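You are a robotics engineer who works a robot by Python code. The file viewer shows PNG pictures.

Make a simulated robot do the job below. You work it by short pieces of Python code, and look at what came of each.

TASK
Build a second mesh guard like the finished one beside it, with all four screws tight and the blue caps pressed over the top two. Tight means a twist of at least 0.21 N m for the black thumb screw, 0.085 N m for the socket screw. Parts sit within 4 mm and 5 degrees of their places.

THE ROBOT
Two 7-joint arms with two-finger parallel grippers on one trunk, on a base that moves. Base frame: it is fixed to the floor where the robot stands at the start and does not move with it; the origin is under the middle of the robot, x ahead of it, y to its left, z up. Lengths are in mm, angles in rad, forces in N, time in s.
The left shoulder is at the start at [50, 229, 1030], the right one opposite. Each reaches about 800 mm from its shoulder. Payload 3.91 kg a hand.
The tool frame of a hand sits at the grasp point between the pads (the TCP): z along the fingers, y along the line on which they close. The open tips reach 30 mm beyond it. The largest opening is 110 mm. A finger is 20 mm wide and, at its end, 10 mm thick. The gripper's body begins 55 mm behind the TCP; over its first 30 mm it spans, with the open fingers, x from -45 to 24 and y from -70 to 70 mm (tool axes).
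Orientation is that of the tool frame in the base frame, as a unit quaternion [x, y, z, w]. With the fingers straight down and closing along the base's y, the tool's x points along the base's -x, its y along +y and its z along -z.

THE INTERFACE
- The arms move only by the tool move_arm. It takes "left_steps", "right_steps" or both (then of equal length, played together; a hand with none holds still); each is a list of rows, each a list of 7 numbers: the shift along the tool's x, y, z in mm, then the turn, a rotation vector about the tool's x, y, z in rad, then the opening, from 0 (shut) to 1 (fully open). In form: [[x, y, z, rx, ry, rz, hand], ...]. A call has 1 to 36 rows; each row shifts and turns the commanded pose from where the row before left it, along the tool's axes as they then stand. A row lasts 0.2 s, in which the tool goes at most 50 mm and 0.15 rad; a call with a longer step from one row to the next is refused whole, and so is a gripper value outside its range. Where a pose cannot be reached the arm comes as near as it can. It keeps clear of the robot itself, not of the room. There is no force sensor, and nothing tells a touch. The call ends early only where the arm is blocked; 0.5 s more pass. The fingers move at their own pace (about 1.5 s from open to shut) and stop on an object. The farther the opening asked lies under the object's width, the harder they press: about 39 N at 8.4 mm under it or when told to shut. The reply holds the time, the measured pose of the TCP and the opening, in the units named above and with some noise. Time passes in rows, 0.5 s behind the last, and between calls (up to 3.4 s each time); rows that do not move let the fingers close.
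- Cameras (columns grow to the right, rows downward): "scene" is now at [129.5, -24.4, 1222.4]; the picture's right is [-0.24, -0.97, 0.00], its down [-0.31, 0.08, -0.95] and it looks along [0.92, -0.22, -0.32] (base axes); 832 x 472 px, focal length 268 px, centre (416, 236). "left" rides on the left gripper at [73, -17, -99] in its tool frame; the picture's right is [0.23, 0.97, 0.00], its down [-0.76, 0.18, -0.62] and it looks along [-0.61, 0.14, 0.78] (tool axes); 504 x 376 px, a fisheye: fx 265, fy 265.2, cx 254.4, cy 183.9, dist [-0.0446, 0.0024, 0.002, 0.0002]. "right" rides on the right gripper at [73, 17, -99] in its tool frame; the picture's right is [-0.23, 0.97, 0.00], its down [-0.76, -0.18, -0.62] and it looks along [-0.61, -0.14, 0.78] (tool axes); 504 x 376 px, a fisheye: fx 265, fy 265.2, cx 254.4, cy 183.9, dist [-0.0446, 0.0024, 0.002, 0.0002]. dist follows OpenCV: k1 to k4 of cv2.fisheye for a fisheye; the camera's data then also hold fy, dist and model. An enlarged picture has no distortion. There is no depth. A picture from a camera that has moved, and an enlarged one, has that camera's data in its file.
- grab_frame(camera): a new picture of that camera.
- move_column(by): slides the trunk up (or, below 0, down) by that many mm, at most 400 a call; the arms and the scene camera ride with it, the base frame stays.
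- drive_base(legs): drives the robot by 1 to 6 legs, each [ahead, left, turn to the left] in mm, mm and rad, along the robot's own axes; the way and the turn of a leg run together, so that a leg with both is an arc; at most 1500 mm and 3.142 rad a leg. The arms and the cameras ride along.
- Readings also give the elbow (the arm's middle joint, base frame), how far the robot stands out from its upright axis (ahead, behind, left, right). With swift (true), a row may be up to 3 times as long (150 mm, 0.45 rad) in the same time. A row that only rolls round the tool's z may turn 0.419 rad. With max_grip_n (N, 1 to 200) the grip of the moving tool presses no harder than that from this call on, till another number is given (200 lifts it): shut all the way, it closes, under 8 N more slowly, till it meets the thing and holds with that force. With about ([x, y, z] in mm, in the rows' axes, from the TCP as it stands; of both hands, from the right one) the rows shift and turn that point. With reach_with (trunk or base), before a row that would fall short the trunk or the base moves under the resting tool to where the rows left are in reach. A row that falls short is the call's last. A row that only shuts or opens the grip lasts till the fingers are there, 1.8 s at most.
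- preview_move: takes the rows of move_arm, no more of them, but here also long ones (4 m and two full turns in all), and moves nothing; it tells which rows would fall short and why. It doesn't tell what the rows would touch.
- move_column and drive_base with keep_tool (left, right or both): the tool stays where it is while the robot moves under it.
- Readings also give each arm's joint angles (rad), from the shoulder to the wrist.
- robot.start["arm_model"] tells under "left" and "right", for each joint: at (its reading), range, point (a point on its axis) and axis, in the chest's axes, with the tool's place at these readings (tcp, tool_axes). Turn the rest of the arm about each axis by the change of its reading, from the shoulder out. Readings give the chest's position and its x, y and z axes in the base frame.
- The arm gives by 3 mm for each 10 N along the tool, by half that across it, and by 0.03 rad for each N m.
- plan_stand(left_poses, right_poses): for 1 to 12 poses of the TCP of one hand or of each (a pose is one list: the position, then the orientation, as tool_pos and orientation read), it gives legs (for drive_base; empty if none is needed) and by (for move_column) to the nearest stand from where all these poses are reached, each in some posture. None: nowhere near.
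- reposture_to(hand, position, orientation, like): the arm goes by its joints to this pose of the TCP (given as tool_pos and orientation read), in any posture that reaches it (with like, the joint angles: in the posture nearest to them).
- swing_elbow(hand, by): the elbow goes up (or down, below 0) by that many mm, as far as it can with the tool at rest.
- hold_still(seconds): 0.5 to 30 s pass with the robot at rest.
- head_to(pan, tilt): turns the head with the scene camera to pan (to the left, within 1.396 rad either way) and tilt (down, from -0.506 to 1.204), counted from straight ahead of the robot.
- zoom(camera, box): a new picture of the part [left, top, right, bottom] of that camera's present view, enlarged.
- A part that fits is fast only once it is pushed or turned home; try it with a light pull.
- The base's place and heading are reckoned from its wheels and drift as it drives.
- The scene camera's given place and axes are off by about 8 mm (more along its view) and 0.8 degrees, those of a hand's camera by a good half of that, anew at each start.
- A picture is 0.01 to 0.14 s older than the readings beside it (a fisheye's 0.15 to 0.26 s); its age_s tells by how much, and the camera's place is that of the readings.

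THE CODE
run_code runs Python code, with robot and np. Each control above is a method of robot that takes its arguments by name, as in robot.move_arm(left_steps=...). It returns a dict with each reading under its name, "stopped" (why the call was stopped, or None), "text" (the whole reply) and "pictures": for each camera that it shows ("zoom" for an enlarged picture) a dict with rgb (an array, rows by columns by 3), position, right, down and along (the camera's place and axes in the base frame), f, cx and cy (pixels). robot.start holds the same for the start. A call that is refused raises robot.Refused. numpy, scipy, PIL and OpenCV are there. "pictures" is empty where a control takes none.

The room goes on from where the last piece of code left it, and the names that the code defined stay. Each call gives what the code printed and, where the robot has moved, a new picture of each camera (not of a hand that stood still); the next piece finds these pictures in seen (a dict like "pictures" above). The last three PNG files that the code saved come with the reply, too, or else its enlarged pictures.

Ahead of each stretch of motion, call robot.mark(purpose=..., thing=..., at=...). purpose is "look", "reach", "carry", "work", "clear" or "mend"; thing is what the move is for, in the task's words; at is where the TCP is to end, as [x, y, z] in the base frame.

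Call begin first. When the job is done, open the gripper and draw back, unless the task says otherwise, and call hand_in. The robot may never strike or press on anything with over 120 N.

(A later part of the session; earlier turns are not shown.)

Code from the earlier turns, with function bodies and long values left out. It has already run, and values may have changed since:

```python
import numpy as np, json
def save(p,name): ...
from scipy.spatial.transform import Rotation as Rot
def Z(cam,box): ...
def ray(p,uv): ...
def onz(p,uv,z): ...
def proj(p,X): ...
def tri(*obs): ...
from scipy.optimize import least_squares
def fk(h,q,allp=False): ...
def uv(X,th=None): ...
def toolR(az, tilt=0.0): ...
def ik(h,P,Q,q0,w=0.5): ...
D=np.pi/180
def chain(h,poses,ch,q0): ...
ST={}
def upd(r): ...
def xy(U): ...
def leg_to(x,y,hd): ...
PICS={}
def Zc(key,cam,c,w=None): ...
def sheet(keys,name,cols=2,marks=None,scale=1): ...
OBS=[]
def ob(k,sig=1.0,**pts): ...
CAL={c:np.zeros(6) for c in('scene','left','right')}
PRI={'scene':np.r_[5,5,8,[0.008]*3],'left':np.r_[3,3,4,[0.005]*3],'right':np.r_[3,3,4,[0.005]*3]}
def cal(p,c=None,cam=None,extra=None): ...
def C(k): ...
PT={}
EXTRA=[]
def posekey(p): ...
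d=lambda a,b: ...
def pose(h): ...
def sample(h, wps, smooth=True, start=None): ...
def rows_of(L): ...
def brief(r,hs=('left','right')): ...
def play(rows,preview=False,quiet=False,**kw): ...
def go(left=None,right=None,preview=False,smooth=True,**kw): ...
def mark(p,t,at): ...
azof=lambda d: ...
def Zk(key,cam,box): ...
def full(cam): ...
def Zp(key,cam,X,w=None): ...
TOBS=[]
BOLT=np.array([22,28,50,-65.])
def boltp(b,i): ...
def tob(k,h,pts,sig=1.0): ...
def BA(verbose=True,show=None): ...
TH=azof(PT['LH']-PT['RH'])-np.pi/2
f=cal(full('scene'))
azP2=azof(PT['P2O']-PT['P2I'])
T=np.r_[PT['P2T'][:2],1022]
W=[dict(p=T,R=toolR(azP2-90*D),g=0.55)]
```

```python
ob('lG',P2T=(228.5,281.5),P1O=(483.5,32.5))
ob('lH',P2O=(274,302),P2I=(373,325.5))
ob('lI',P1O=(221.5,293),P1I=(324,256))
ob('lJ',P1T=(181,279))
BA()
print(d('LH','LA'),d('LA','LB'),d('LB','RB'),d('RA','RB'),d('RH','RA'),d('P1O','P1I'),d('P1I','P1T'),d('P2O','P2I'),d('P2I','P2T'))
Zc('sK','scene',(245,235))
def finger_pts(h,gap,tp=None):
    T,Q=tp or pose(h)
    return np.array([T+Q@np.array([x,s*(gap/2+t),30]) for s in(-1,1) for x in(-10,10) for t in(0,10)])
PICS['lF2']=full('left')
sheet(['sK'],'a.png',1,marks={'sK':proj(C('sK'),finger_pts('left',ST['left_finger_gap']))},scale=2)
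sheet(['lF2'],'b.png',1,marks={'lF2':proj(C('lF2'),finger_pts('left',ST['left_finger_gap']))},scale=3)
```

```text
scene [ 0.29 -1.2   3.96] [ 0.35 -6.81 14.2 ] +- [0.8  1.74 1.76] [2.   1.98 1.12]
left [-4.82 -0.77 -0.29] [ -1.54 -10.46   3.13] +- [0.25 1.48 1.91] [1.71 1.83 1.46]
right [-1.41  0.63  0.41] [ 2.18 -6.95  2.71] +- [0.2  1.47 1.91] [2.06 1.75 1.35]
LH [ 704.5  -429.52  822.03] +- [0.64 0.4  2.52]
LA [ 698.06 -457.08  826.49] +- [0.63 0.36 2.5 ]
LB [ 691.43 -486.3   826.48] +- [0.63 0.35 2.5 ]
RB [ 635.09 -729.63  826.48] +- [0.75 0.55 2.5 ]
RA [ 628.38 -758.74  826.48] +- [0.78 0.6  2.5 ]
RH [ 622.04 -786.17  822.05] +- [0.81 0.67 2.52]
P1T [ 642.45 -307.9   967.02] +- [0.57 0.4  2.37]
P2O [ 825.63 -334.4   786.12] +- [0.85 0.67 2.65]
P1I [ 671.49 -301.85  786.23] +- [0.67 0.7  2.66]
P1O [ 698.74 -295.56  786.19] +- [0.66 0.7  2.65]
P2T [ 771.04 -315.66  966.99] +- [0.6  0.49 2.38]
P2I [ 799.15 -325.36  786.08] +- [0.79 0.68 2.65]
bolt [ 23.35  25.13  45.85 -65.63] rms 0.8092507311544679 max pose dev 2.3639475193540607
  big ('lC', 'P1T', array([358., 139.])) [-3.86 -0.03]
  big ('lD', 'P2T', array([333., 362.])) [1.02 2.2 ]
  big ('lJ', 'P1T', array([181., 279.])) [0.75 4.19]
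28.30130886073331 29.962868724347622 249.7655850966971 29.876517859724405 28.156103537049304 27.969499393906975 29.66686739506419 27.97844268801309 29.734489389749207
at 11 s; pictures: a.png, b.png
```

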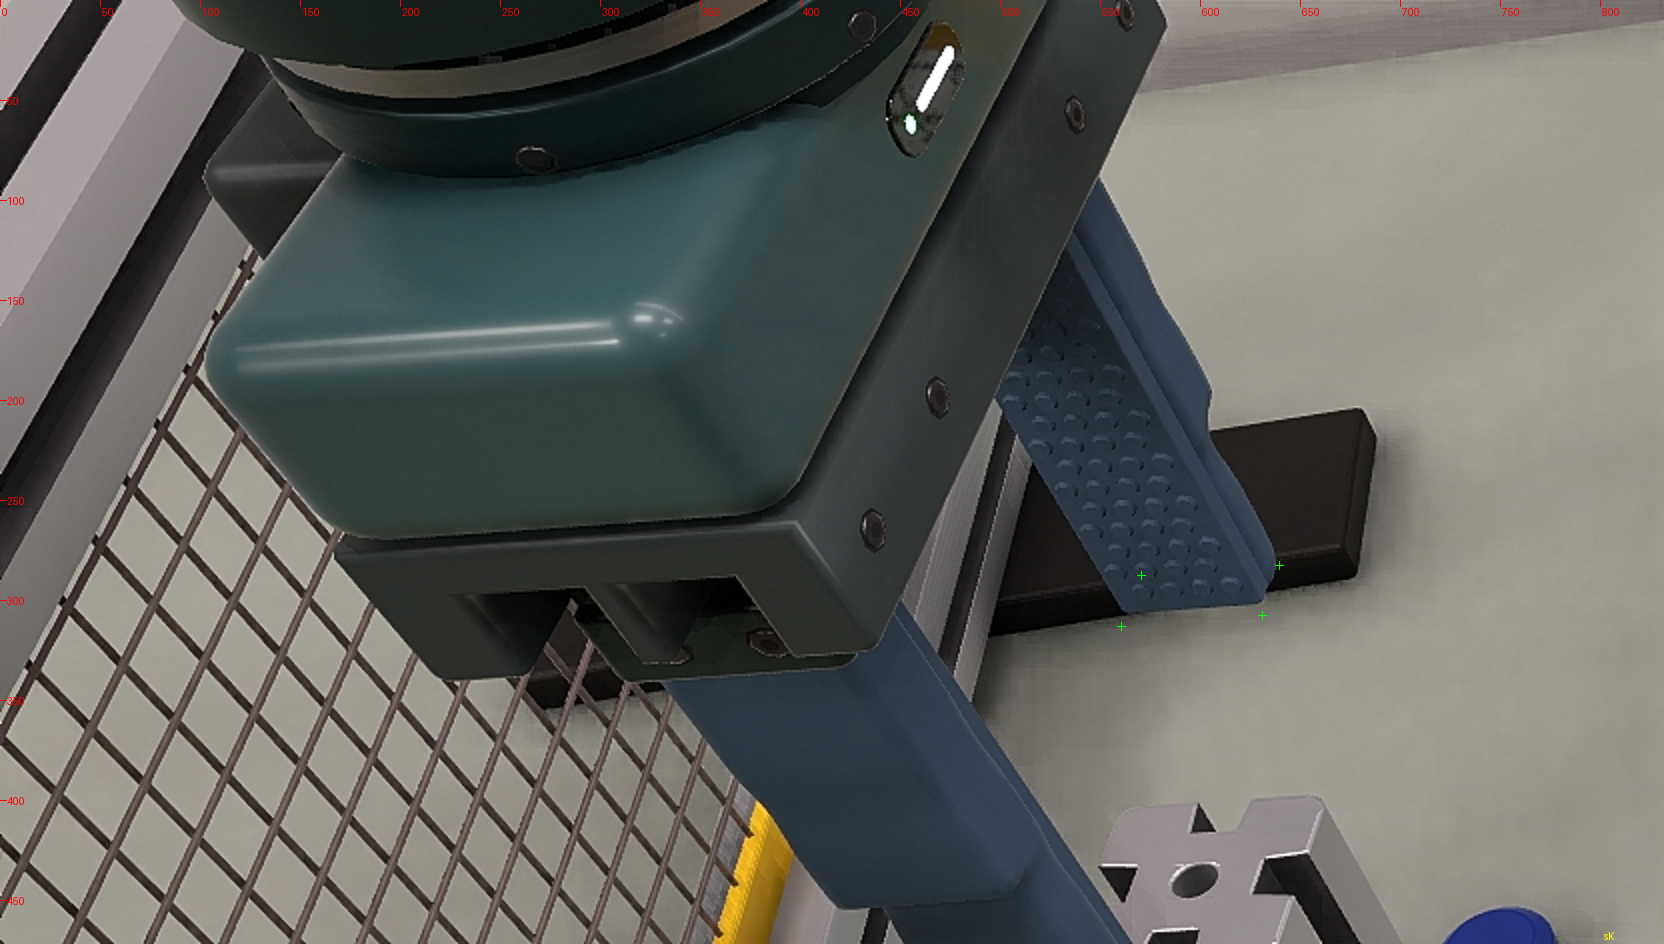

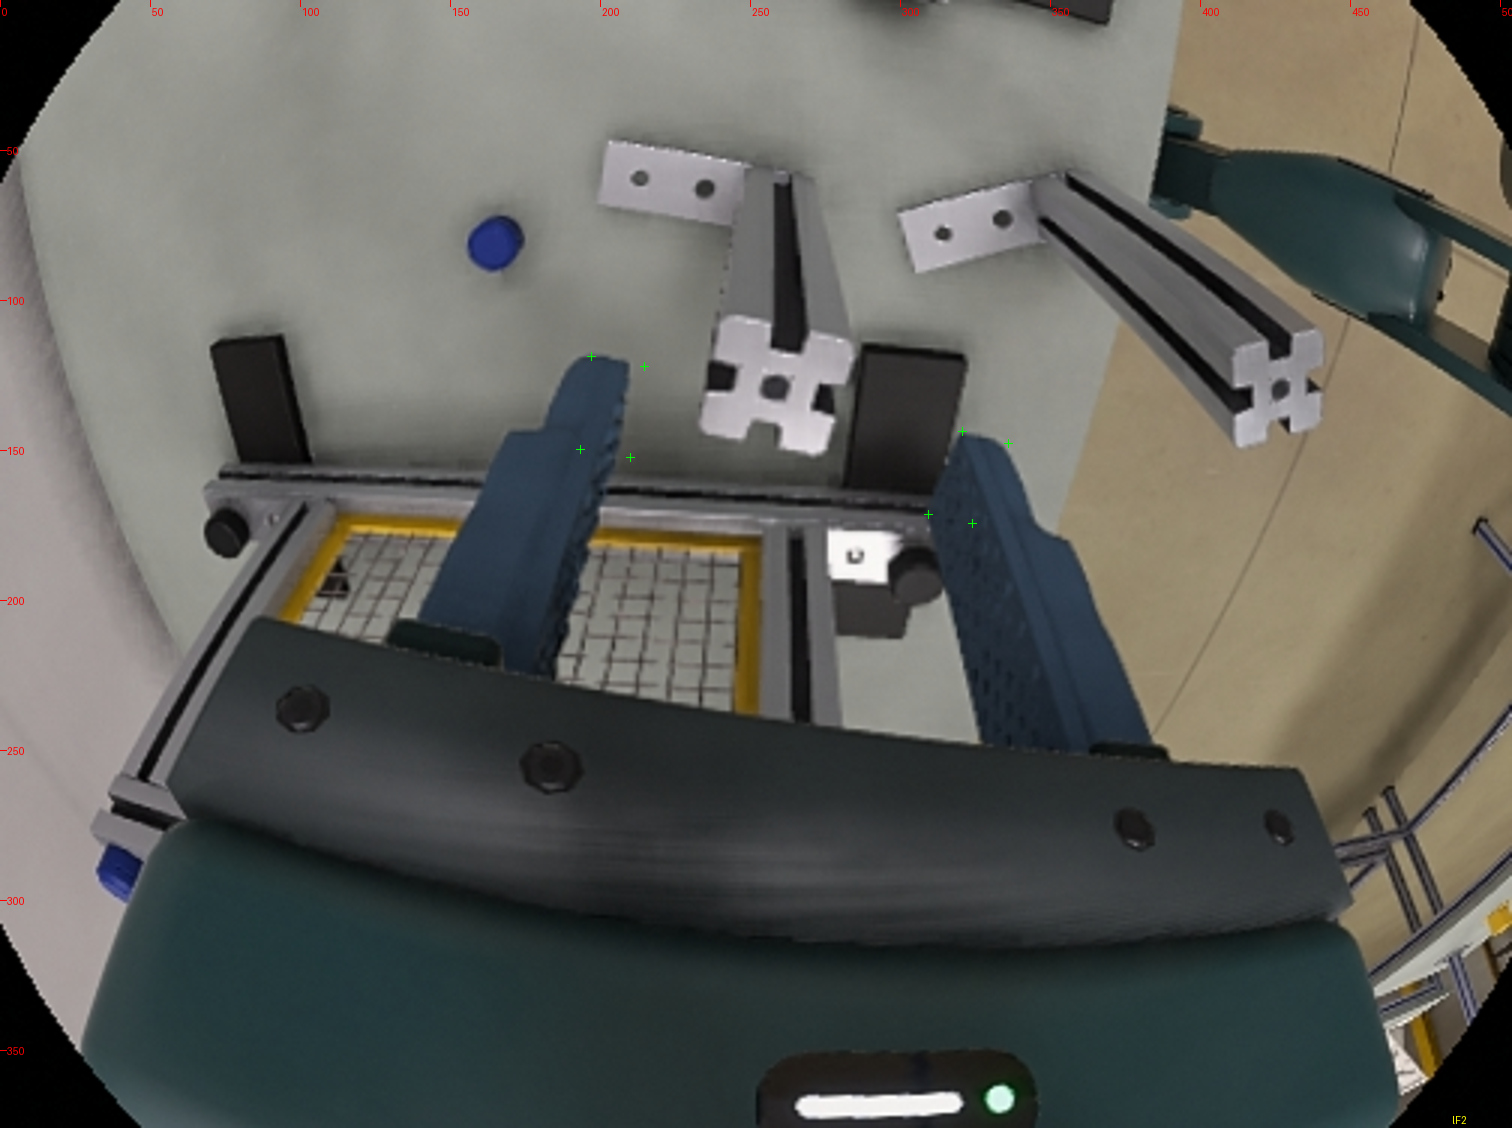

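```python
def tcam(p,h=None):
    # camera p expressed in the tool frame of hand h
    q=cal(p);T,Q=p['tool'][h or p['cam']]
    q.update(position=Q.T@(q['position']-T),right=Q.T@q['right'],down=Q.T@q['down'],along=Q.T@q['along']);return q
def onplane(p,uv_,ax,val):
    o,d_=ray(p,uv_);return o+d_*(val-o[ax])/d_[ax]
for k,pts in (('lF',[(497,342),(1070,462),(494,420),(1035,535)]),('lF2',[(628,362),(962,435)]),('rF',[(1065,339),(486,460),(1069,428)])):
    q=tcam(PICS[k]);print(k,q['position'],q['along'],[onplane(q,np.array(p)/3-.17,2,30) for p in pts])
Zc('lK','left',(205,135));Zc('lL','left',(322,160));Zc('sL','scene',(265,258))
sheet(['lK','lL'],'a.png',2,marks={k:proj(C(k),finger_pts('left',ST['left_finger_gap'])) for k in('lK','lL')},scale=2)
sheet(['sL'],'b.png',1,marks={k:proj(C(k),finger_pts('left',ST['left_finger_gap'])) for k in('sL',)},scale=2)
for i in range(4):
    p=full('left');print(p['position'],p['along'])
```

```text
lF [ 72.69 -19.66 -98.89] [-0.61  0.13  0.78] [array([  8.87, -56.58,  30.  ]), array([ 8.35, 56.45, 30.  ]), array([ -7.92, -56.36,  30.  ]), array([-10.58,  56.69,  30.  ])]
lF2 [ 73.89 -21.74 -99.3 ] [-0.61  0.13  0.78] [array([ 10.07, -33.3 ,  30.  ]), array([ 9.15, 30.84, 30.  ])]
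rF [ 71.33  15.8  -98.01] [-0.6  -0.15  0.79] [array([ 8.64, 56.37, 30.  ]), array([  8.39, -56.34,  30.  ]), array([-10.49,  56.37,  30.  ])]
[ 759.7 -391.2 1121.7] [ 0.06  0.62 -0.78]
[ 759.7 -391.2 1121.7] [ 0.06  0.62 -0.78]
[ 759.7 -391.2 1121.7] [ 0.06  0.62 -0.78]
[ 759.7 -391.2 1121.7] [ 0.06  0.62 -0.78]
at 11 s; pictures: b.png
```

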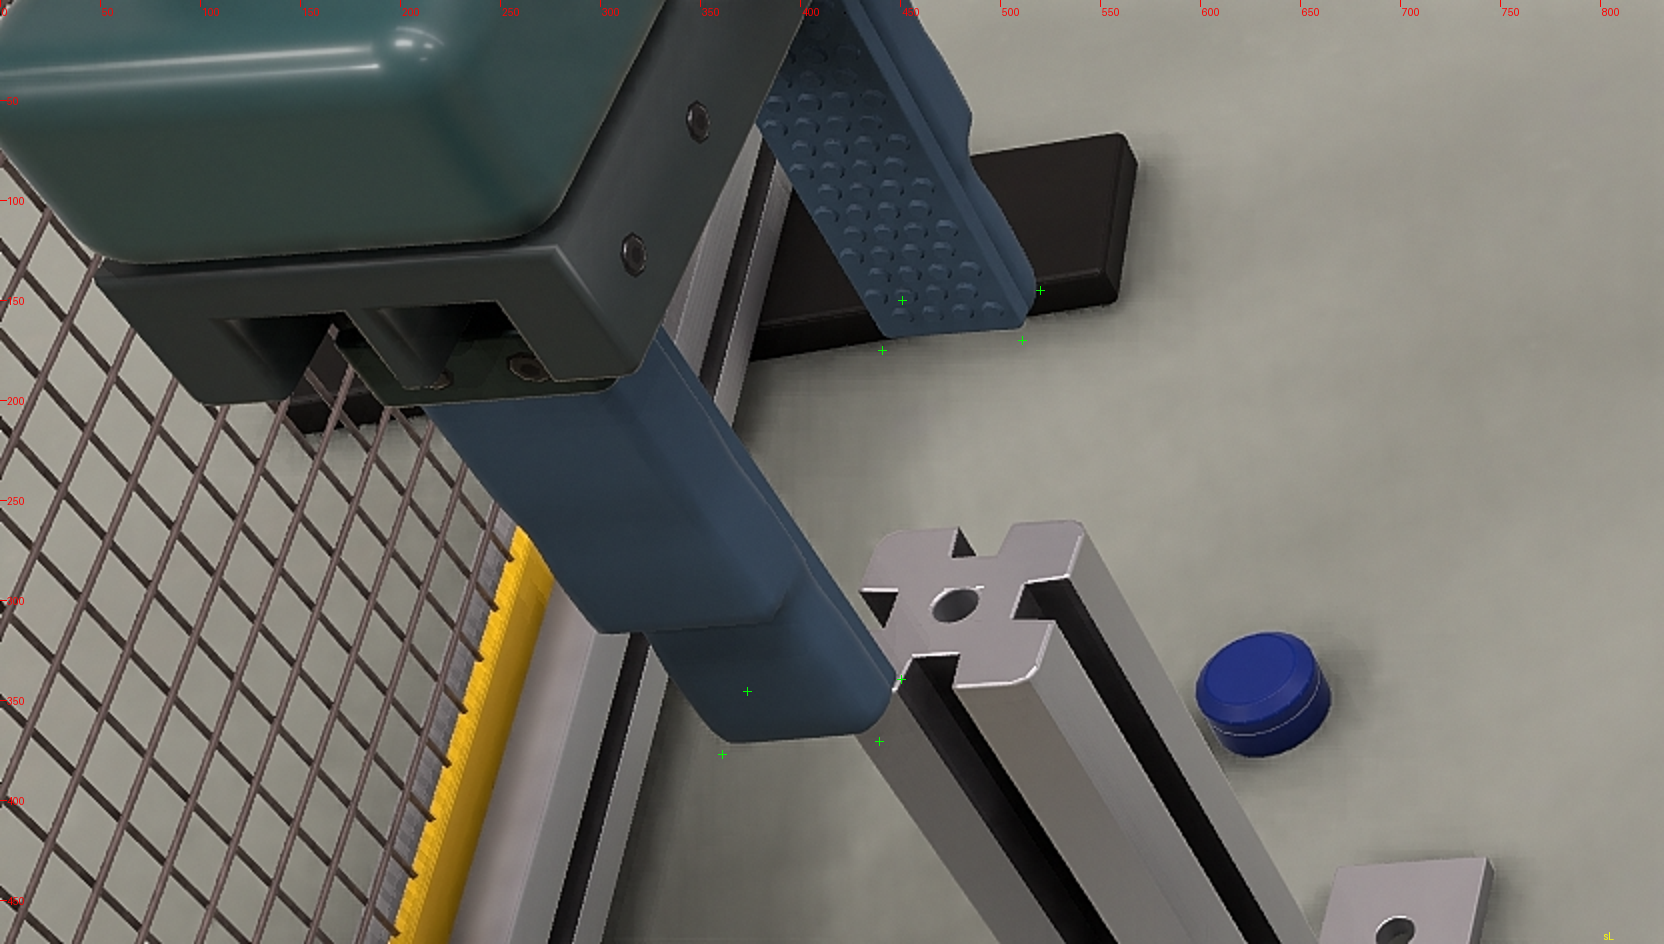

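```python
def mount(h):
    s=-1 if h=='left' else 1
    al=np.array([-0.6070,-s*0.14195,0.78185]);al/=np.linalg.norm(al)
    ri=np.array([-s*0.22685,0.9739,0]);ri-=al*(al@ri);ri/=np.linalg.norm(ri)
    return np.array([73.05,s*17.0,-99.2]),np.stack([ri,np.cross(al,ri),al],1)
def tool_from_cam(p,h):
    t,M=mount(h);R=np.stack([p['right'],p['down'],p['along']],1);U_,_,Vt=np.linalg.svd(R);R=U_@Vt
    Q=R@M.T;return np.array(p['position'])-Q@t,Q
def fkb(h):
    P,Q=fk(h,ST[h+'_joint angles']);A=np.array(ST['chest axes']).T
    return np.array(ST['chest position'])+A@P,A@Q
for i in range(4):
    r=upd(robot.hold_still(seconds=0.5))
    for h in('left','right'):
        p=robot.grab_frame(camera=h)['pictures'][h];a=pose(h);b=tool_from_cam(p,h);c_=fkb(h)
        print(h,a[0],b[0],c_[0],Rot.from_matrix(a[1]@b[1].T).as_rotvec()*1000,Rot.from_matrix(c_[1]@b[1].T).as_rotvec()*1000,b[1][:,2]*1000)
    print(ST['chest position'],ST['robot x, y, heading'],robot.grab_frame(camera='scene')['pictures']['scene']['position'])
print(robot.grab_frame(camera='left').keys())
```

```text
left [ 767.9 -316.2 1021.9] [ 768.93 -316.85 1022.16] [ 767.56 -317.41 1021.97] [ 0.34  1.53 -0.2 ] [ 0.91  1.58 -0.49] [   3.85   -3.6  -999.99]
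right [ 595.6 -761.9 1137.3] [ 596.78 -762.76 1136.4 ] [ 595.98 -763.05 1137.05] [-0.26 -0.58 -2.86] [-0.47  0.39 -2.5 ] [    1.41     0.09 -1000.  ]
[294.7, -388.3, 1190.2] [298.1, -388.8, -0.173] [ 405.4 -428.2 1336.9]
left [ 767.9 -316.2 1022. ] [ 768.99 -316.96 1022.36] [ 767.56 -317.41 1021.97] [0.39 1.73 0.32] [0.96 1.78 0.04] [   4.05   -3.65 -999.99]
right [ 595.6 -761.9 1137.4] [ 596.78 -762.76 1136.4 ] [ 595.98 -763.05 1137.05] [-0.23 -0.58 -2.89] [-0.43  0.39 -2.53] [    1.41     0.06 -1000.  ]
[294.7, -388.3, 1190.2] [298.1, -388.8, -0.173] [ 405.4 -428.2 1336.9]
left [ 767.9 -316.3 1022. ] [ 768.89 -316.96 1022.26] [ 767.56 -317.41 1021.97] [ 0.39  1.73 -1.26] [0.96 1.78 0.09] [   4.05   -3.65 -999.99]
right [ 595.6 -761.9 1137.4] [ 596.78 -762.76 1136.4 ] [ 595.98 -763.05 1137.05] [-0.26 -0.58 -2.86] [-0.47  0.39 -2.5 ] [    1.41     0.09 -1000.  ]
[294.7, -388.3, 1190.2] [298.1, -388.8, -0.173] [ 405.4 -428.2 1336.9]
left [ 767.9 -316.2 1022. ] [ 768.88 -316.95 1022.26] [ 767.56 -317.41 1021.97] [0.38 1.64 0.34] [0.95 1.69 0.06] [   3.96   -3.64 -999.99]
right [ 595.6 -761.9 1137.4] [ 596.78 -762.76 1136.4 ] [ 595.98 -763.05 1137.05] [-0.26 -0.54 -2.87] [-0.47  0.43 -2.51] [    1.45     0.09 -1000.  ]
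[294.7, -388.3, 1190.2] [298.1, -388.8, -0.173] [ 405.4 -428.2 1336.9]
dict_keys(['stopped', 'text', 'taken', 'pictures'])
at 13 s; pictures: scene
```

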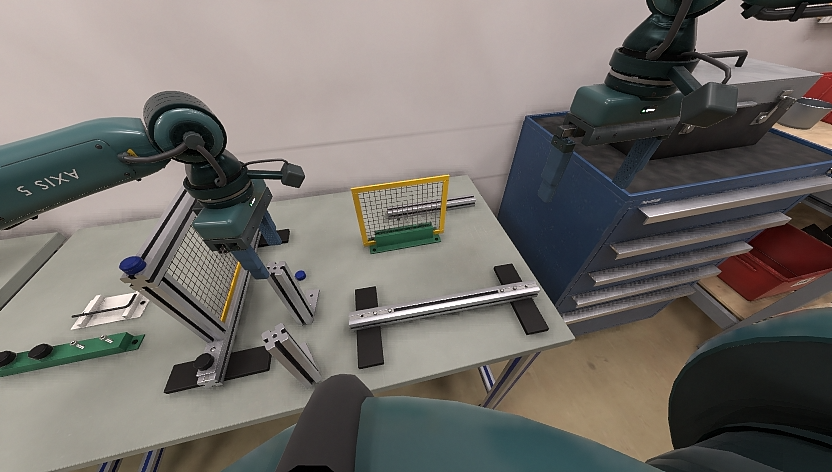

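```python
LOG=[]
def pose_read(h): return np.array(ST[h+'_tool_pos'],float),Rot.from_quat(ST[h+'_orientation']).as_matrix()
PO={}
def refresh():
    for h in('left','right'):
        p=robot.grab_frame(camera=h)['pictures'][h];b=tool_from_cam(p,h);a=pose_read(h);c_=fkb(h)
        LOG.append((h,a,b,c_));PO[h]=b
def pose(h): return PO[h]
_upd=upd
def upd(r):
    _upd(r);refresh();return r
refresh()
for k,p in PICS.items():
    if p['cam']!='scene': p['tool']={p['cam']:tool_from_cam(p,p['cam'])}
PICS['sH']['tool']={'left':PICS['lF']['tool']['left']};PICS['sI']['tool']={'right':PICS['rF']['tool']['right']}
PICS['sK']['tool']={'left':pose('left')};PICS['sL']['tool']={'left':pose('left')}
tob('sK','left',[(562.5,6),(537,57),(468.5,198),(436.5,264.5)],1.5)
ob('sL',P2T=(477,302))
BA()
for k,pts in (('lF',[(497,342),(1070,462),(494,420),(1035,535)]),('lF2',[(628,362),(962,435)]),('rF',[(1065,339),(486,460),(1069,428)])):
    q=tcam(PICS[k]);print(k,q['position'],q['along'],[onplane(q,np.array(p)/3-.17,2,30) for p in pts])
print(d('LH','LA'),d('LA','LB'),d('LB','RB'),d('RA','RB'),d('RH','RA'),d('P1O','P1I'),d('P1I','P1T'),d('P2O','P2I'),d('P2I','P2T'))
sheet(['lK','lL'],'a2.png',2,marks={k:proj(C(k),finger_pts('left',ST['left_finger_gap'])) for k in('lK','lL')},scale=2)
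```

```text
scene [-1.63 -1.55  4.41] [ 0.46 -7.28 13.91] +- [0.75 1.72 1.73] [1.82 1.83 1.08]
left [-3.23  0.4   0.38] [ -1.5  -10.05   1.28] +- [0.2  1.48 1.88] [1.44 1.79 1.45]
right [-0.81  1.53  2.34] [ 4.61 -2.76  2.77] +- [0.16 1.48 1.88] [1.96 1.63 1.32]
LH [ 704.94 -427.78  823.23] +- [0.51 0.36 2.54]
LA [ 698.6  -455.28  827.55] +- [0.5  0.33 2.52]
LB [ 692.03 -484.45  827.53] +- [0.5  0.32 2.52]
RB [ 636.08 -727.29  827.5 ] +- [0.62 0.52 2.52]
RA [ 629.41 -756.3   827.52] +- [0.64 0.56 2.53]
RH [ 623.07 -783.56  823.22] +- [0.67 0.63 2.54]
P1T [ 642.76 -306.74  968.25] +- [0.35 0.35 2.41]
P2O [ 825.02 -333.03  788.33] +- [0.76 0.6  2.64]
P1I [ 671.73 -300.7   788.44] +- [0.55 0.65 2.65]
P1O [ 698.84 -294.44  788.4 ] +- [0.55 0.63 2.64]
P2T [ 770.61 -314.48  968.31] +- [0.45 0.41 2.42]
P2I [ 798.69 -324.03  788.3 ] +- [0.7  0.61 2.65]
bolt [ 22.43  25.2   45.95 -65.88] rms 0.7923136398195372 max pose dev 4.176969024643747
  big ('lC', 'P1T', array([358., 139.])) [-3.29 -0.51]
  big ('lJ', 'P1T', array([181., 279.])) [0.65 4.45]
  big ('sH', 'left', 1) [-1.02 -1.98]
lF [ 71.78 -20.02 -99.15] [-0.61  0.13  0.78] [array([  7.8 , -56.43,  30.  ]), array([ 7.44, 56.92, 30.  ]), array([ -9.  , -56.16,  30.  ]), array([-11.56,  57.22,  30.  ])]
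lF2 [ 71.78 -20.02 -99.15] [-0.61  0.13  0.78] [array([  8.02, -31.53,  30.  ]), array([ 7.34, 32.51, 30.  ])]
rF [ 70.65  15.61 -98.33] [-0.6  -0.14  0.78] [array([ 7.55, 56.94, 30.  ]), array([  7.33, -56.03,  30.  ]), array([-11.69,  56.97,  30.  ])]
28.217266190319144 29.89937092086452 249.20545374035697 29.768767573779556 27.988076685126362 27.81779985752233 29.59180439864726 27.825048716896422 29.65695303549554
at 13 s; pictures: none, as the robot has not moved
```

```python
FOBS=[('lF','left',110.3,[(1,-1,(497,342)),(1,1,(1070,462)),(-1,1,(1035,535))]),('lF2','left',60.7,[(1,-1,(628,362)),(1,1,(962,435))]),('rF','right',110.0,[(1,1,(1065,339)),(1,-1,(486,460)),(-1,1,(1069,428))])]
FING=np.array([1.0])
SG=np.r_[[0.7]*3,[0.0016]*3]
def BA(verbose=True,show=None):
    cnt={}
    for o in OBS: cnt[o[1]]=cnt.get(o[1],0)+1
    names=[n for n in cnt if cnt[n]>=2]
    obs=[o for o in OBS if o[1] in names]
    for n in names:
        if n not in PT: PT[n]=tri(*[(C(o[0]),o[2]) for o in obs if o[1]==n])[0]
    groups=[];gi={}
    for k in dict.fromkeys([o[0] for o in obs]+[o[0] for o in TOBS]):
        p=PICS[k]
        for j,g in enumerate(groups):
            if g['cam']==p['cam'] and np.linalg.norm(g['position']-p['position'])<0.6 and np.linalg.norm(g['along']-p['along'])<0.002: gi[k]=j;break
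        else: gi[k]=len(groups);groups.append(p)
    cams=list(CAL);sg=SG
    x0=np.r_[np.concatenate([CAL[c]/PRI[c] for c in cams]),np.zeros(6*len(groups)),np.concatenate([PT[n] for n in names]),FING,BOLT]
    no=18+6*len(groups)
    def f(x):
        cs={c:x[6*i:6*i+6]*PRI[c] for i,c in enumerate(cams)}
        P={n:x[no+3*i:no+3*i+3] for i,n in enumerate(names)}
        pc={k:cal(PICS[k],cs[PICS[k]['cam']],extra=x[18+6*j:24+6*j]*sg) for k,j in gi.items()}
        r=[(proj(pc[k],P[n])-p)/s for k,n,p,s in obs]
        for k,h,i,p,s in TOBS:
            T,Q=PICS[k]['tool'][h];own=PICS[k]['cam']==h;pp=pc[k] if not own else cal(PICS[k],cs[h])
            r.append((proj(pp,T+Q@boltp(x[-4:],i))-p)/(s if own else 2.5*s))
        for k,h,gap,L in FOBS:
            T,Q=PICS[k]['tool'][h];pp=cal(PICS[k],cs[h])
            for sx,sy,p in L: r.append((proj(pp,T+Q@np.array([9.5*sx,sy*(gap/2+x[-5]),29.3]))-(np.array(p)/3-.17))/0.8)
        return np.concatenate(r+[x[:no]]+[np.atleast_1d(e(P)) for e in EXTRA])
    s=least_squares(f,x0,loss='soft_l1',f_scale=2.0,max_nfev=20)
    for i,c in enumerate(cams): CAL[c]=s.x[6*i:6*i+6]*PRI[c]
    cov=np.sqrt(np.diag(np.linalg.pinv(s.jac.T@s.jac)));BOLT[:]=s.x[-4:];FING[:]=s.x[-5]
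    for i,n in enumerate(names): PT[n]=s.x[no+3*i:no+3*i+3]
    if verbose:
        for i,c in enumerate(cams): print(c,CAL[c][:3],CAL[c][3:]*1000,'+-',(cov[6*i:6*i+6]*PRI[c])[:3],(cov[6*i:6*i+6]*PRI[c])[3:]*1000)
        for i,n in enumerate(names):
            if show is None or n in show: print(n,PT[n],'+-',cov[no+3*i:no+3*i+3])
        res=s.fun[:2*len(obs+TOBS)].reshape(-1,2);print('bolt',BOLT,FING,'rms',np.sqrt((res**2).mean()),'pose dev rms/max',np.sqrt((s.x[18:no]**2).mean()),np.abs(s.x[18:no]).max())
        for o,r_ in zip(obs+TOBS,res):
            if np.linalg.norm(r_)>2.2: print('  big',o[:3],r_)
EXTRA.append(lambda P:[(np.linalg.norm((P['P1T']-P['P1O'])[:2])-np.linalg.norm((P['LH']-P['LB'])[:2]))/0.3,(np.linalg.norm((P['P2T']-P['P2O'])[:2])-np.linalg.norm((P['RH']-P['RB'])[:2]))/0.3])
BA()
print(d('LH','LA'),d('LA','LB'),d('LB','RB'),d('RA','RB'),d('RH','RA'),d('P1O','P1I'),d('P1I','P1T'),d('P2O','P2I'),d('P2I','P2T'))
zt=PT['P2T'][2];zp=PT['P2O'][2]
print('top',onz(C('lG'),(228.5,281.5),zt),'now',pose('left')[0])
e1=onz(C('lH'),(219,228),zp)-onz(C('lH'),(496,295),zp);e2=onz(C('lH'),(211,343),zp)-onz(C('lH'),(412,390),zp);e3=onz(C('lH'),(274,302),zp)-onz(C('lH'),(373,325.5),zp)
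print(azof(e1)/D,azof(e2)/D,azof(e3)/D,np.linalg.norm(onz(C('lH'),(219,228),zp)-onz(C('lH'),(211,343),zp)))
```

```text
scene [-1.83  0.35  5.6 ] [ 1.94 -5.96 13.17] +- [1.07 0.9  0.86] [2.28 2.45 1.61]
left [-3.09 -1.13  1.15] [ -1.9  -10.33   0.72] +- [0.25 0.34 0.91] [1.63 1.93 1.53]
right [-0.83 -0.01  3.13] [ 3.7  -4.9   1.89] +- [0.2  0.36 0.9 ] [2.2  2.   1.51]
LH [ 704.95 -428.36  821.25] +- [0.65 0.48 1.55]
LA [ 698.62 -455.81  825.59] +- [0.62 0.45 1.5 ]
LB [ 692.07 -484.95  825.56] +- [0.62 0.44 1.49]
RB [ 636.14 -728.03  825.55] +- [0.74 0.68 1.5 ]
RA [ 629.47 -757.09  825.57] +- [0.76 0.77 1.51]
RH [ 623.13 -784.42  821.26] +- [0.81 0.86 1.56]
P1T [ 642.55 -306.99  966.09] +- [0.53 0.51 1.11]
P2O [ 825.46 -333.62  785.82] +- [0.87 0.81 1.77]
P1I [ 671.84 -300.7   785.9 ] +- [0.67 0.81 1.78]
P1O [ 699.08 -294.48  785.88] +- [0.66 0.82 1.77]
P2T [ 770.76 -314.72  966.09] +- [0.65 0.57 1.12]
P2I [ 799.05 -324.55  785.79] +- [0.84 0.8  1.77]
bolt [ 22.99  25.26  46.08 -64.23] [0.8] rms 0.5489175469083252 pose dev rms/max 1.0610108936829932 6.154503563028732
  big ('lC', 'P1T', array([358., 139.])) [-2.68 -0.63]
28.174058359096385 29.862290895560264 249.43407469223456 29.82058061656614 28.05473780779905 27.948686195358352 29.953611647903262 27.92174824543033 29.949543156062468
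top [ 770.08 -314.73  966.09] now [ 768.88 -316.95 1022.26]
-18.29063108671076 -18.56054414807874 -18.4113474556291 29.18504402029408
at 13 s; pictures: none, as the robot has not moved
```

```python
old={k:PICS[k] for k in('lG','lH','lI','lJ')}
Zp('lG','left',PT['P2T'],110);Zp('lH','left',PT['P2O']);Zp('lI','left',PT['P1O']);Zp('lJ','left',PT['P1T'])
for k in old: print(old[k]['position'],PICS[k]['position'],old[k]['cx'],PICS[k]['cx'],old[k]['cy'],PICS[k]['cy'])
sheet(['lG','lH','lI','lJ'],'a.png',marks={k:[proj(C(k),PT[n]) for n in('P2T','P2O','P2I','P1O','P1I','P1T')] for k in('lG','lH','lI','lJ')})
```

```text
[ 759.7 -391.2 1121.7] [ 760.8 -391.2 1121.7] 211.2 230.0 511.7 503.3
[ 759.7 -391.2 1121.7] [ 760.8 -391.2 1121.7] 459.3 464.8 866.1 862.8
[ 759.7 -391.2 1121.7] [ 760.8 -391.2 1121.7] -63.1 -59.1 792.6 789.9
[ 759.7 -391.2 1121.7] [ 760.8 -391.2 1121.7] -425.4 -423.2 467.9 473.1
at 13 s; pictures: a.png
```

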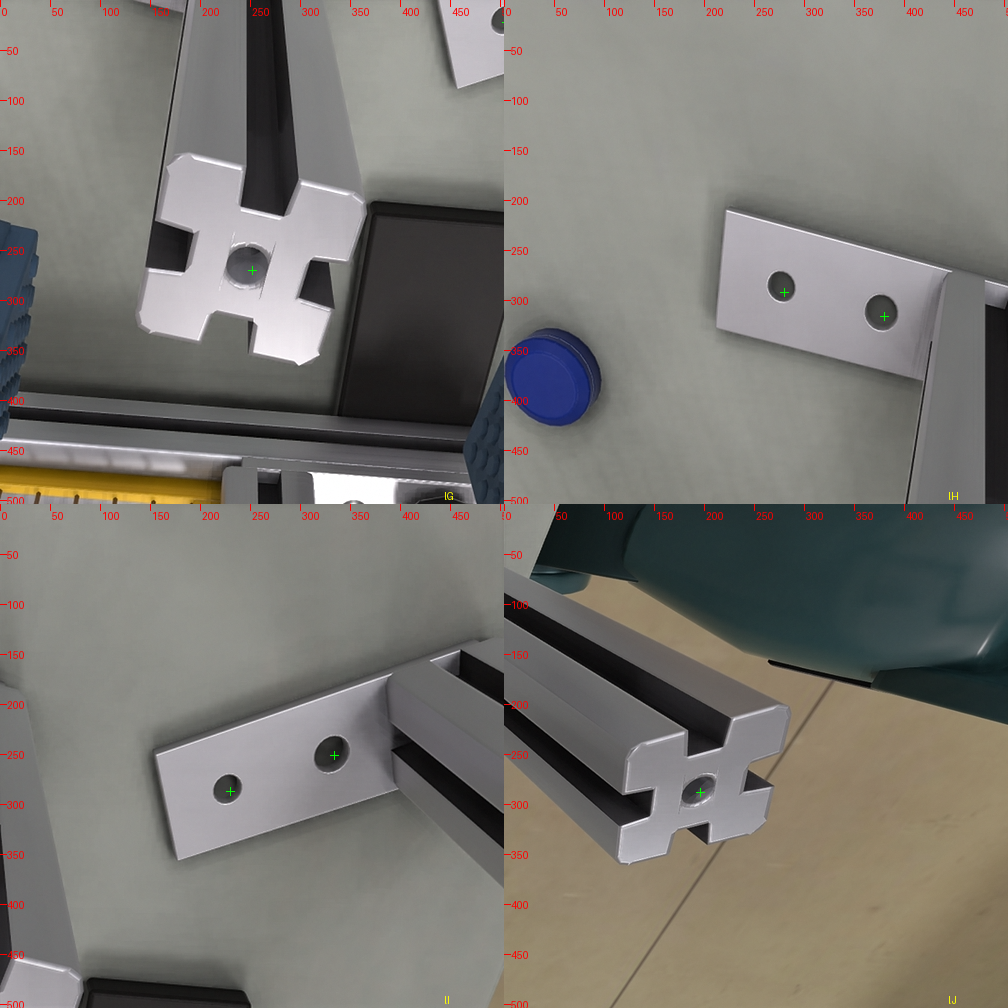

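```python
OBS[:]=[o for o in OBS if o[0] not in('lG','lH','lI','lJ')]
ob('lG',P2T=(247,266));ob('lH',P2O=(277.5,286.5),P2I=(377,312.5));ob('lI',P1O=(227.5,285),P1I=(331.5,249.5));ob('lJ',P1T=(195,285))
BA()
print(d('LH','LA'),d('LA','LB'),d('LB','RB'),d('RA','RB'),d('RH','RA'),d('P1O','P1I'),d('P1I','P1T'),d('P2O','P2I'),d('P2I','P2T'))
zt=PT['P2T'][2];zp=PT['P2O'][2]
print('top',onz(C('lG'),(247,266),zt),'now',pose('left')[0])
e1=onz(C('lH'),(223,207),zp)-onz(C('lH'),(500,282),zp);e2=onz(C('lH'),(213,327),zp)-onz(C('lH'),(416,379),zp);e3=onz(C('lH'),(277.5,286.5),zp)-onz(C('lH'),(377,312.5),zp)
print(azof(e1)/D,azof(e2)/D,azof(e3)/D,np.linalg.norm(onz(C('lH'),(223,207),zp)-onz(C('lH'),(213,327),zp)))
```

```text
scene [-2.76  0.55  5.93] [ 2.73 -3.8  13.91] +- [1.01 0.9  0.85] [2.25 2.33 1.59]
left [-3.13 -1.27  1.43] [-2.77 -9.62 -0.13] +- [0.24 0.33 0.91] [1.59 1.9  1.47]
right [-0.81 -0.1   3.34] [ 3.67 -5.36  2.47] +- [0.2  0.36 0.89] [2.18 1.97 1.5 ]
LH [ 705.21 -428.65  821.39] +- [0.66 0.48 1.53]
LA [ 698.84 -456.11  825.74] +- [0.63 0.45 1.48]
LB [ 692.25 -485.26  825.72] +- [0.62 0.43 1.47]
RB [ 636.08 -728.17  825.71] +- [0.73 0.67 1.48]
RA [ 629.37 -757.25  825.72] +- [0.76 0.75 1.49]
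RH [ 623.  -784.6  821.4] +- [0.8  0.84 1.53]
P1T [ 642.83 -307.25  966.25] +- [0.52 0.5  1.1 ]
P2O [ 825.58 -334.46  786.15] +- [0.88 0.78 1.73]
P1I [ 672.28 -300.72  786.19] +- [0.66 0.78 1.74]
P1O [ 699.52 -294.61  786.18] +- [0.65 0.81 1.74]
P2T [ 770.91 -315.26  966.23] +- [0.66 0.56 1.11]
P2I [ 799.32 -325.23  786.13] +- [0.84 0.77 1.74]
bolt [ 23.07  25.2   45.96 -64.1 ] [0.71] rms 0.4486776427917611 pose dev rms/max 0.41674804505628166 1.7862808145330689
  big ('lC', 'P1T', array([358., 139.])) [-2.14 -0.63]
28.190582824759044 29.884287537057556 249.32242904785844 29.83565187695696 28.085329681218376 27.911100295794398 30.166224280194125 27.83321360195012 30.108212138004752
top [ 771.36 -315.49  966.23] now [ 768.88 -316.95 1022.26]
-19.678573078740936 -19.715388258736404 -19.6110659159855 30.025972020135523
at 13 s; pictures: none, as the robot has not moved
```

```python
T=np.array([771.3,-315.5,956]);Rg=toolR((-19.65-90)*D)
mark('reach','far post',T)
go(left=[dict(p=T+[0,0,45],R=Rg,v=25),dict(p=T,v=25)])
r=play({'left':[[0,0,0,0,0,0,0]]})
```

```text
t 13.9 stopped None
left [ 771.59 -314.68  956.33] az 250.35 zaxis [-0.0027, 0.0021, -1.0] gap 60.7 q [1.485, 0.684, -1.595, 1.775, -1.649, 1.51, -0.648] elb [666.4, -37.4, 1165.8]
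  > left joints allow a turn about the tool's z of: [2.269, -3.665]
t 14.9 stopped None
left [ 771.47 -314.61  956.31] az 250.36 zaxis [-0.0018, 0.0017, -1.0] gap 29.8 q [1.484, 0.684, -1.595, 1.777, -1.649, 1.51, -0.648] elb [666.4, -37.4, 1165.8]
  > left joints allow a turn about the tool's z of: [2.269, -3.665]
at 15 s; pictures: scene, left
```

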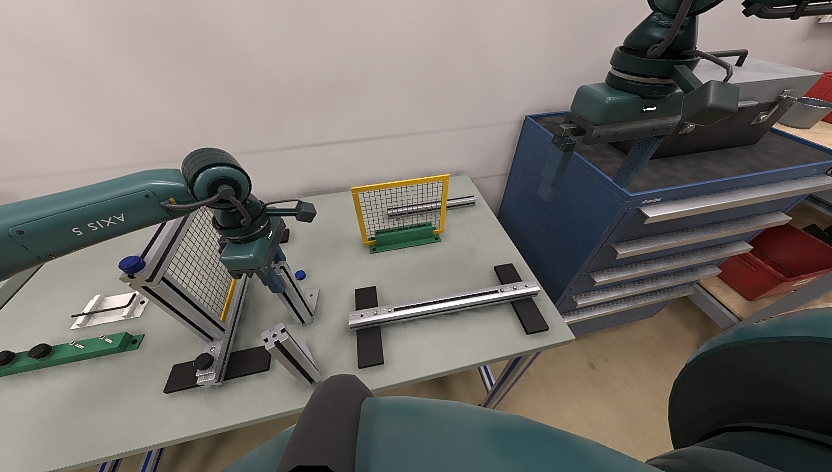

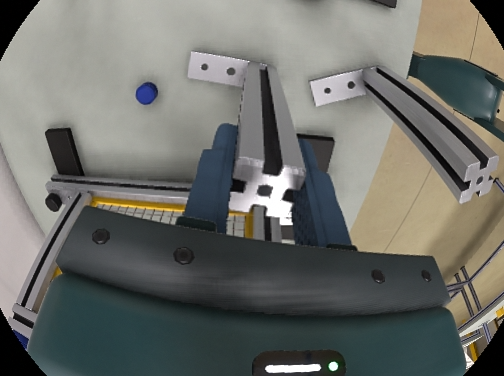

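```python
azR=azof(PT['LH']-PT['RH']);print(azR/D)
Zp('lM','left',PT['P2O']);Zp('lN','left',PT['P2T'],140)
P0,Q0=pose('left')
T=np.r_[PT['LB'][:2],1008]
W=[dict(p=P0+[0,0,60],v=30),dict(p=np.r_[0.5*(P0+T)[:2]+[10,0],1030],R=toolR(azR-90*D-40*D)),dict(p=T+[0,0,18],R=toolR(azR-90*D)),dict(p=T,v=15)]
go(left=W,preview=True)
mark('carry','post for the left end',T)
go(left=W)
```

```text
76.99401128498833
19 rows: every row is in reach
t 19.1 stopped None
left [ 692.13 -484.37 1008.03] az 347.19 zaxis [-0.0017, -0.0019, -1.0] gap 29.8 q [1.583, 0.192, -1.562, 1.663, -1.557, 1.576, 1.419] elb [694.0, -184.8, 1195.5]
  > left joints allow a turn about the tool's z of: [4.363, -1.571]
at 19 s; pictures: scene, left, 112_zoom.png, 114_zoom.png
```

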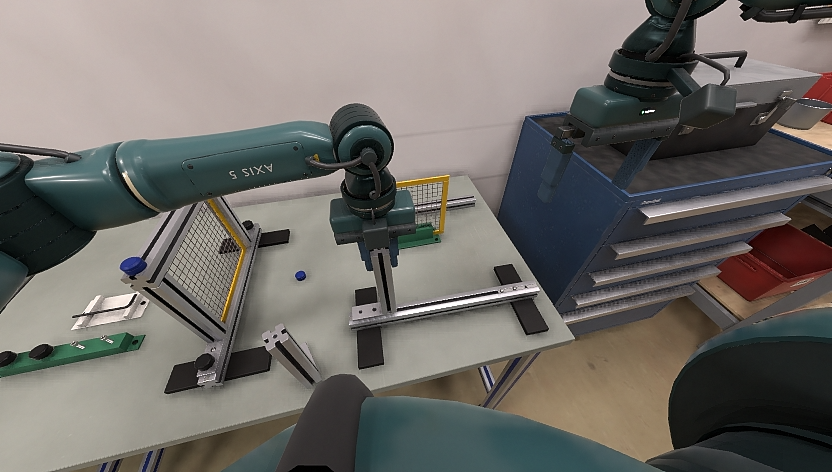

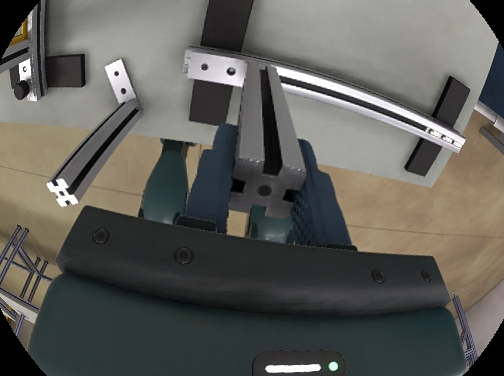

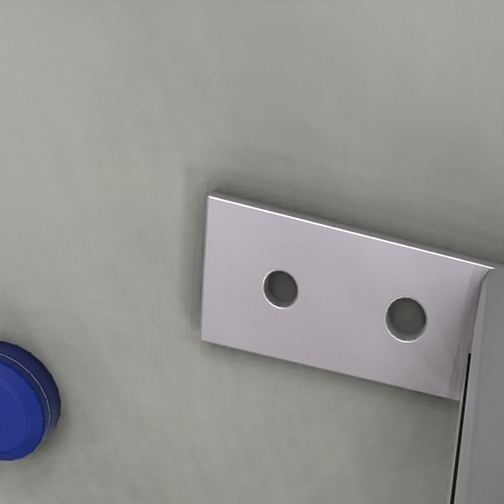

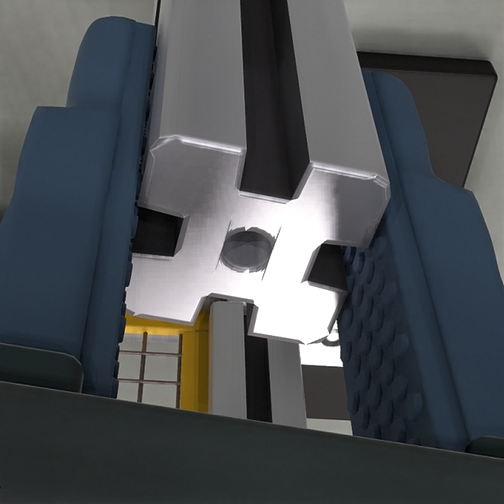

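```python
r=upd(robot.hold_still(seconds=0.5))
Zp('lO','left',PT['LA']+[0,0,5]);Zp('sM','scene',PT['LA']+[0,0,5]);Zp('rD','right',PT['LA']+[0,0,5])
Zp('lP','left',PT['RA'])
mk=lambda ks,ns:{k:[proj(C(k),PT[n]) for n in ns] for k in ks}
sheet(['lO','rD'],'a.png',marks=mk(['lO','rD'],['LH','LA','LB']),scale=2)
sheet(['sM'],'b.png',1,marks=mk(['sM'],['LH','LA','LB']),scale=2)
sheet(['lM','lN','lP'],'c.png',3,marks=mk(['lM','lN','lP'],['P2O','P2I','P2T','RA','RB','RH']))
```

```text
at 20 s; pictures: scene, b.png, c.png
```

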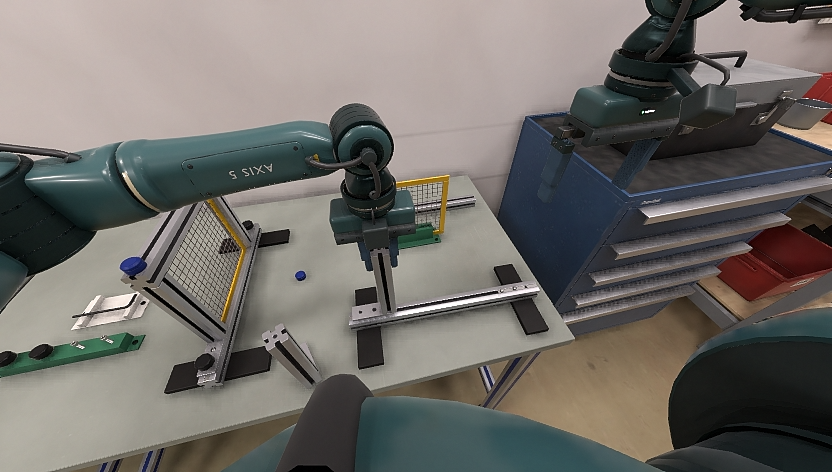

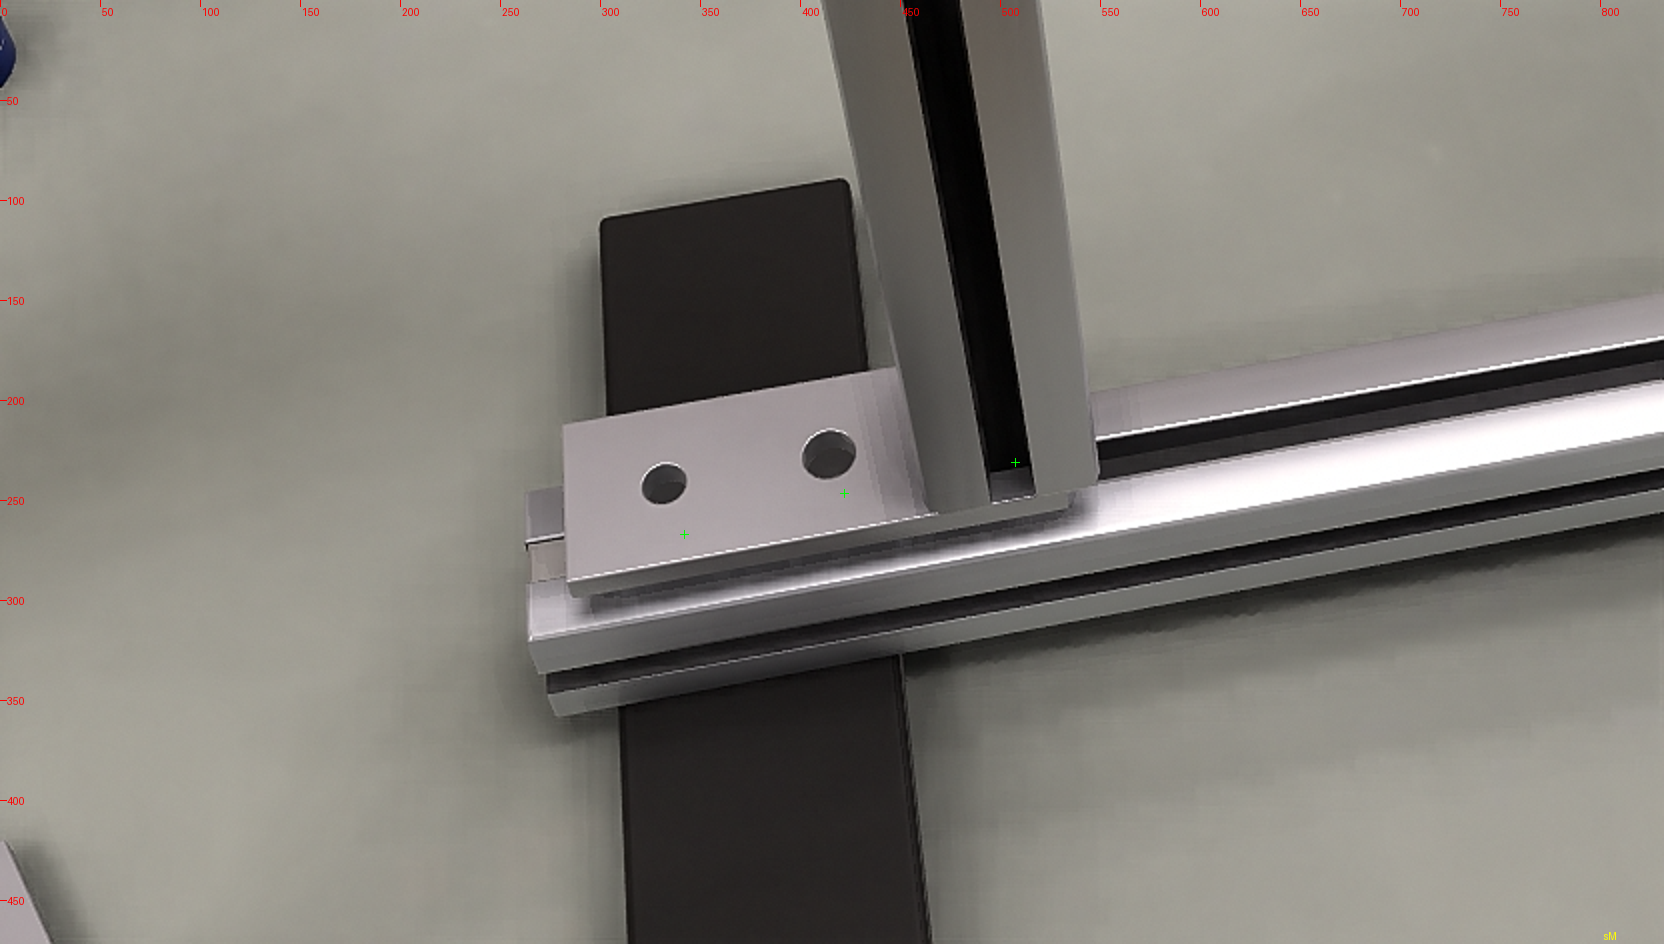

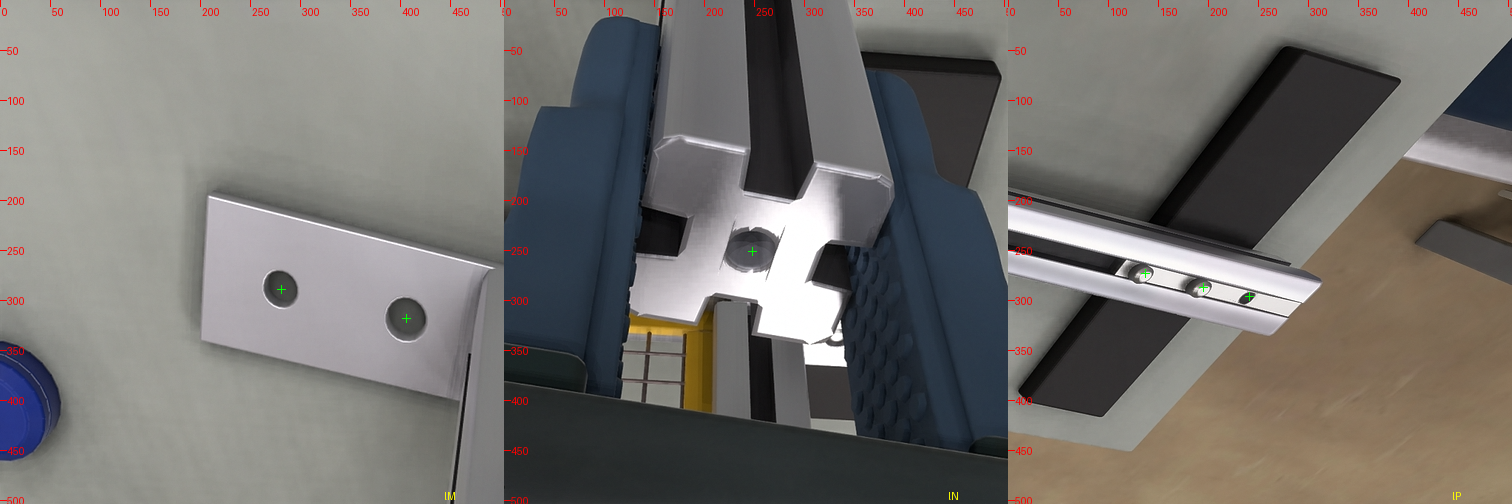

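```python
sheet(['lO','rD'],'a.png',marks=mk(['lO','rD'],['LH','LA','LB']))
print(onz(C('sM'),(331.5,241),838),onz(C('sM'),(414,226.5),838))
print(PT['LH'],PT['LA'],onz(C('sE'),(341,266),821.4),onz(C('sE'),(421,244.5),825.7))
```

```text
[ 706.36 -428.03  838.  ] [ 700.01 -455.3   838.  ]
[ 705.21 -428.65  821.39] [ 698.84 -456.11  825.74] [ 704.96 -428.54  821.4 ] [ 698.88 -456.12  825.7 ]
at 20 s; pictures: a.png
```

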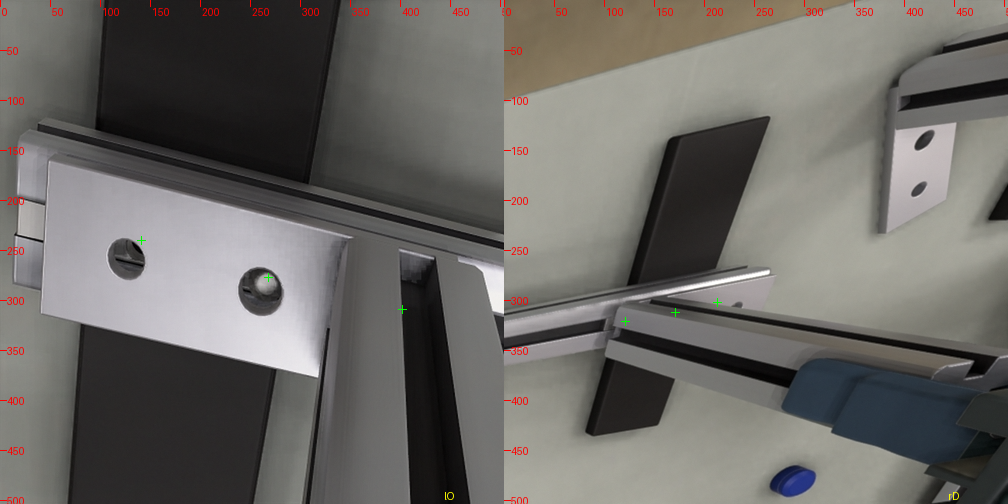

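```python
print('outer',tri((C('lO'),(126,258)),(C('sM'),(331.5,241))),'inner',tri((C('lO'),(261,291)),(C('sM'),(414,226.5))))
for zz in (838,839):print(onz(C('lO'),(126,258),zz),onz(C('lO'),(261,291),zz),onz(C('sM'),(331.5,241),zz),onz(C('sM'),(414,226.5),zz))
print('pin',onz(C('lO'),(266,282),825.7),'hole',onz(C('lO'),(141,245),821.4))
print(pose('left'))
```

```text
outer (array([ 705.75, -428.16,  838.95]), [0.14, 0.14]) inner (array([ 699.42, -455.43,  838.95]), [0.19, 0.19])
[ 705.51 -428.12  838.  ] [ 699.14 -455.53  838.  ] [ 706.36 -428.03  838.  ] [ 700.01 -455.3   838.  ]
[ 705.74 -428.32  839.  ] [ 699.4  -455.63  839.  ] [ 705.77 -428.02  839.  ] [ 699.43 -455.25  839.  ]
pin [ 697.84 -455.57  825.7 ] hole [ 704.28 -428.46  821.4 ]
(array([ 692.  , -484.28, 1008.05]), array([[ 0.97, -0.22, -0.  ],
       [-0.22, -0.97, -0.  ],
       [-0.  ,  0.  , -1.  ]]))
at 20 s; pictures: none, as the robot has not moved
```

```python
P0,Q0=pose('left')
T=P0+[-1.25,-0.35,-12.6]
mark('carry','post for the left end',T)
go(left=[dict(p=P0+[-1.25,-0.35,-3],n=2),dict(p=T,v=3)])
r=upd(robot.hold_still(seconds=0.5));brief(r,['left'])
Zp('lO','left',PT['LA']+[0,0,5]);Zp('sM','scene',PT['LA']+[0,0,5])
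sheet(['lO','sM'],'a.png')
```

```text
t 21.0 stopped None
left [ 690.9  -485.99  997.5 ] az 347.15 zaxis [-0.0, -0.0046, -1.0] gap 29.8 q [1.566, 0.188, -1.578, 1.663, -1.576, 1.562, 1.421] elb [695.0, -186.6, 1188.0]
  > left joints allow a turn about the tool's z of: [4.363, -1.571]
t 21.5 stopped None
left [ 690.9 -485.9  997.5] az 347.15 zaxis [-0.0, -0.0047, -1.0] gap 29.8 q [1.567, 0.188, -1.576, 1.663, -1.576, 1.562, 1.422] elb [695.0, -186.6, 1188.0]
at 22 s; pictures: scene, left, a.png
```

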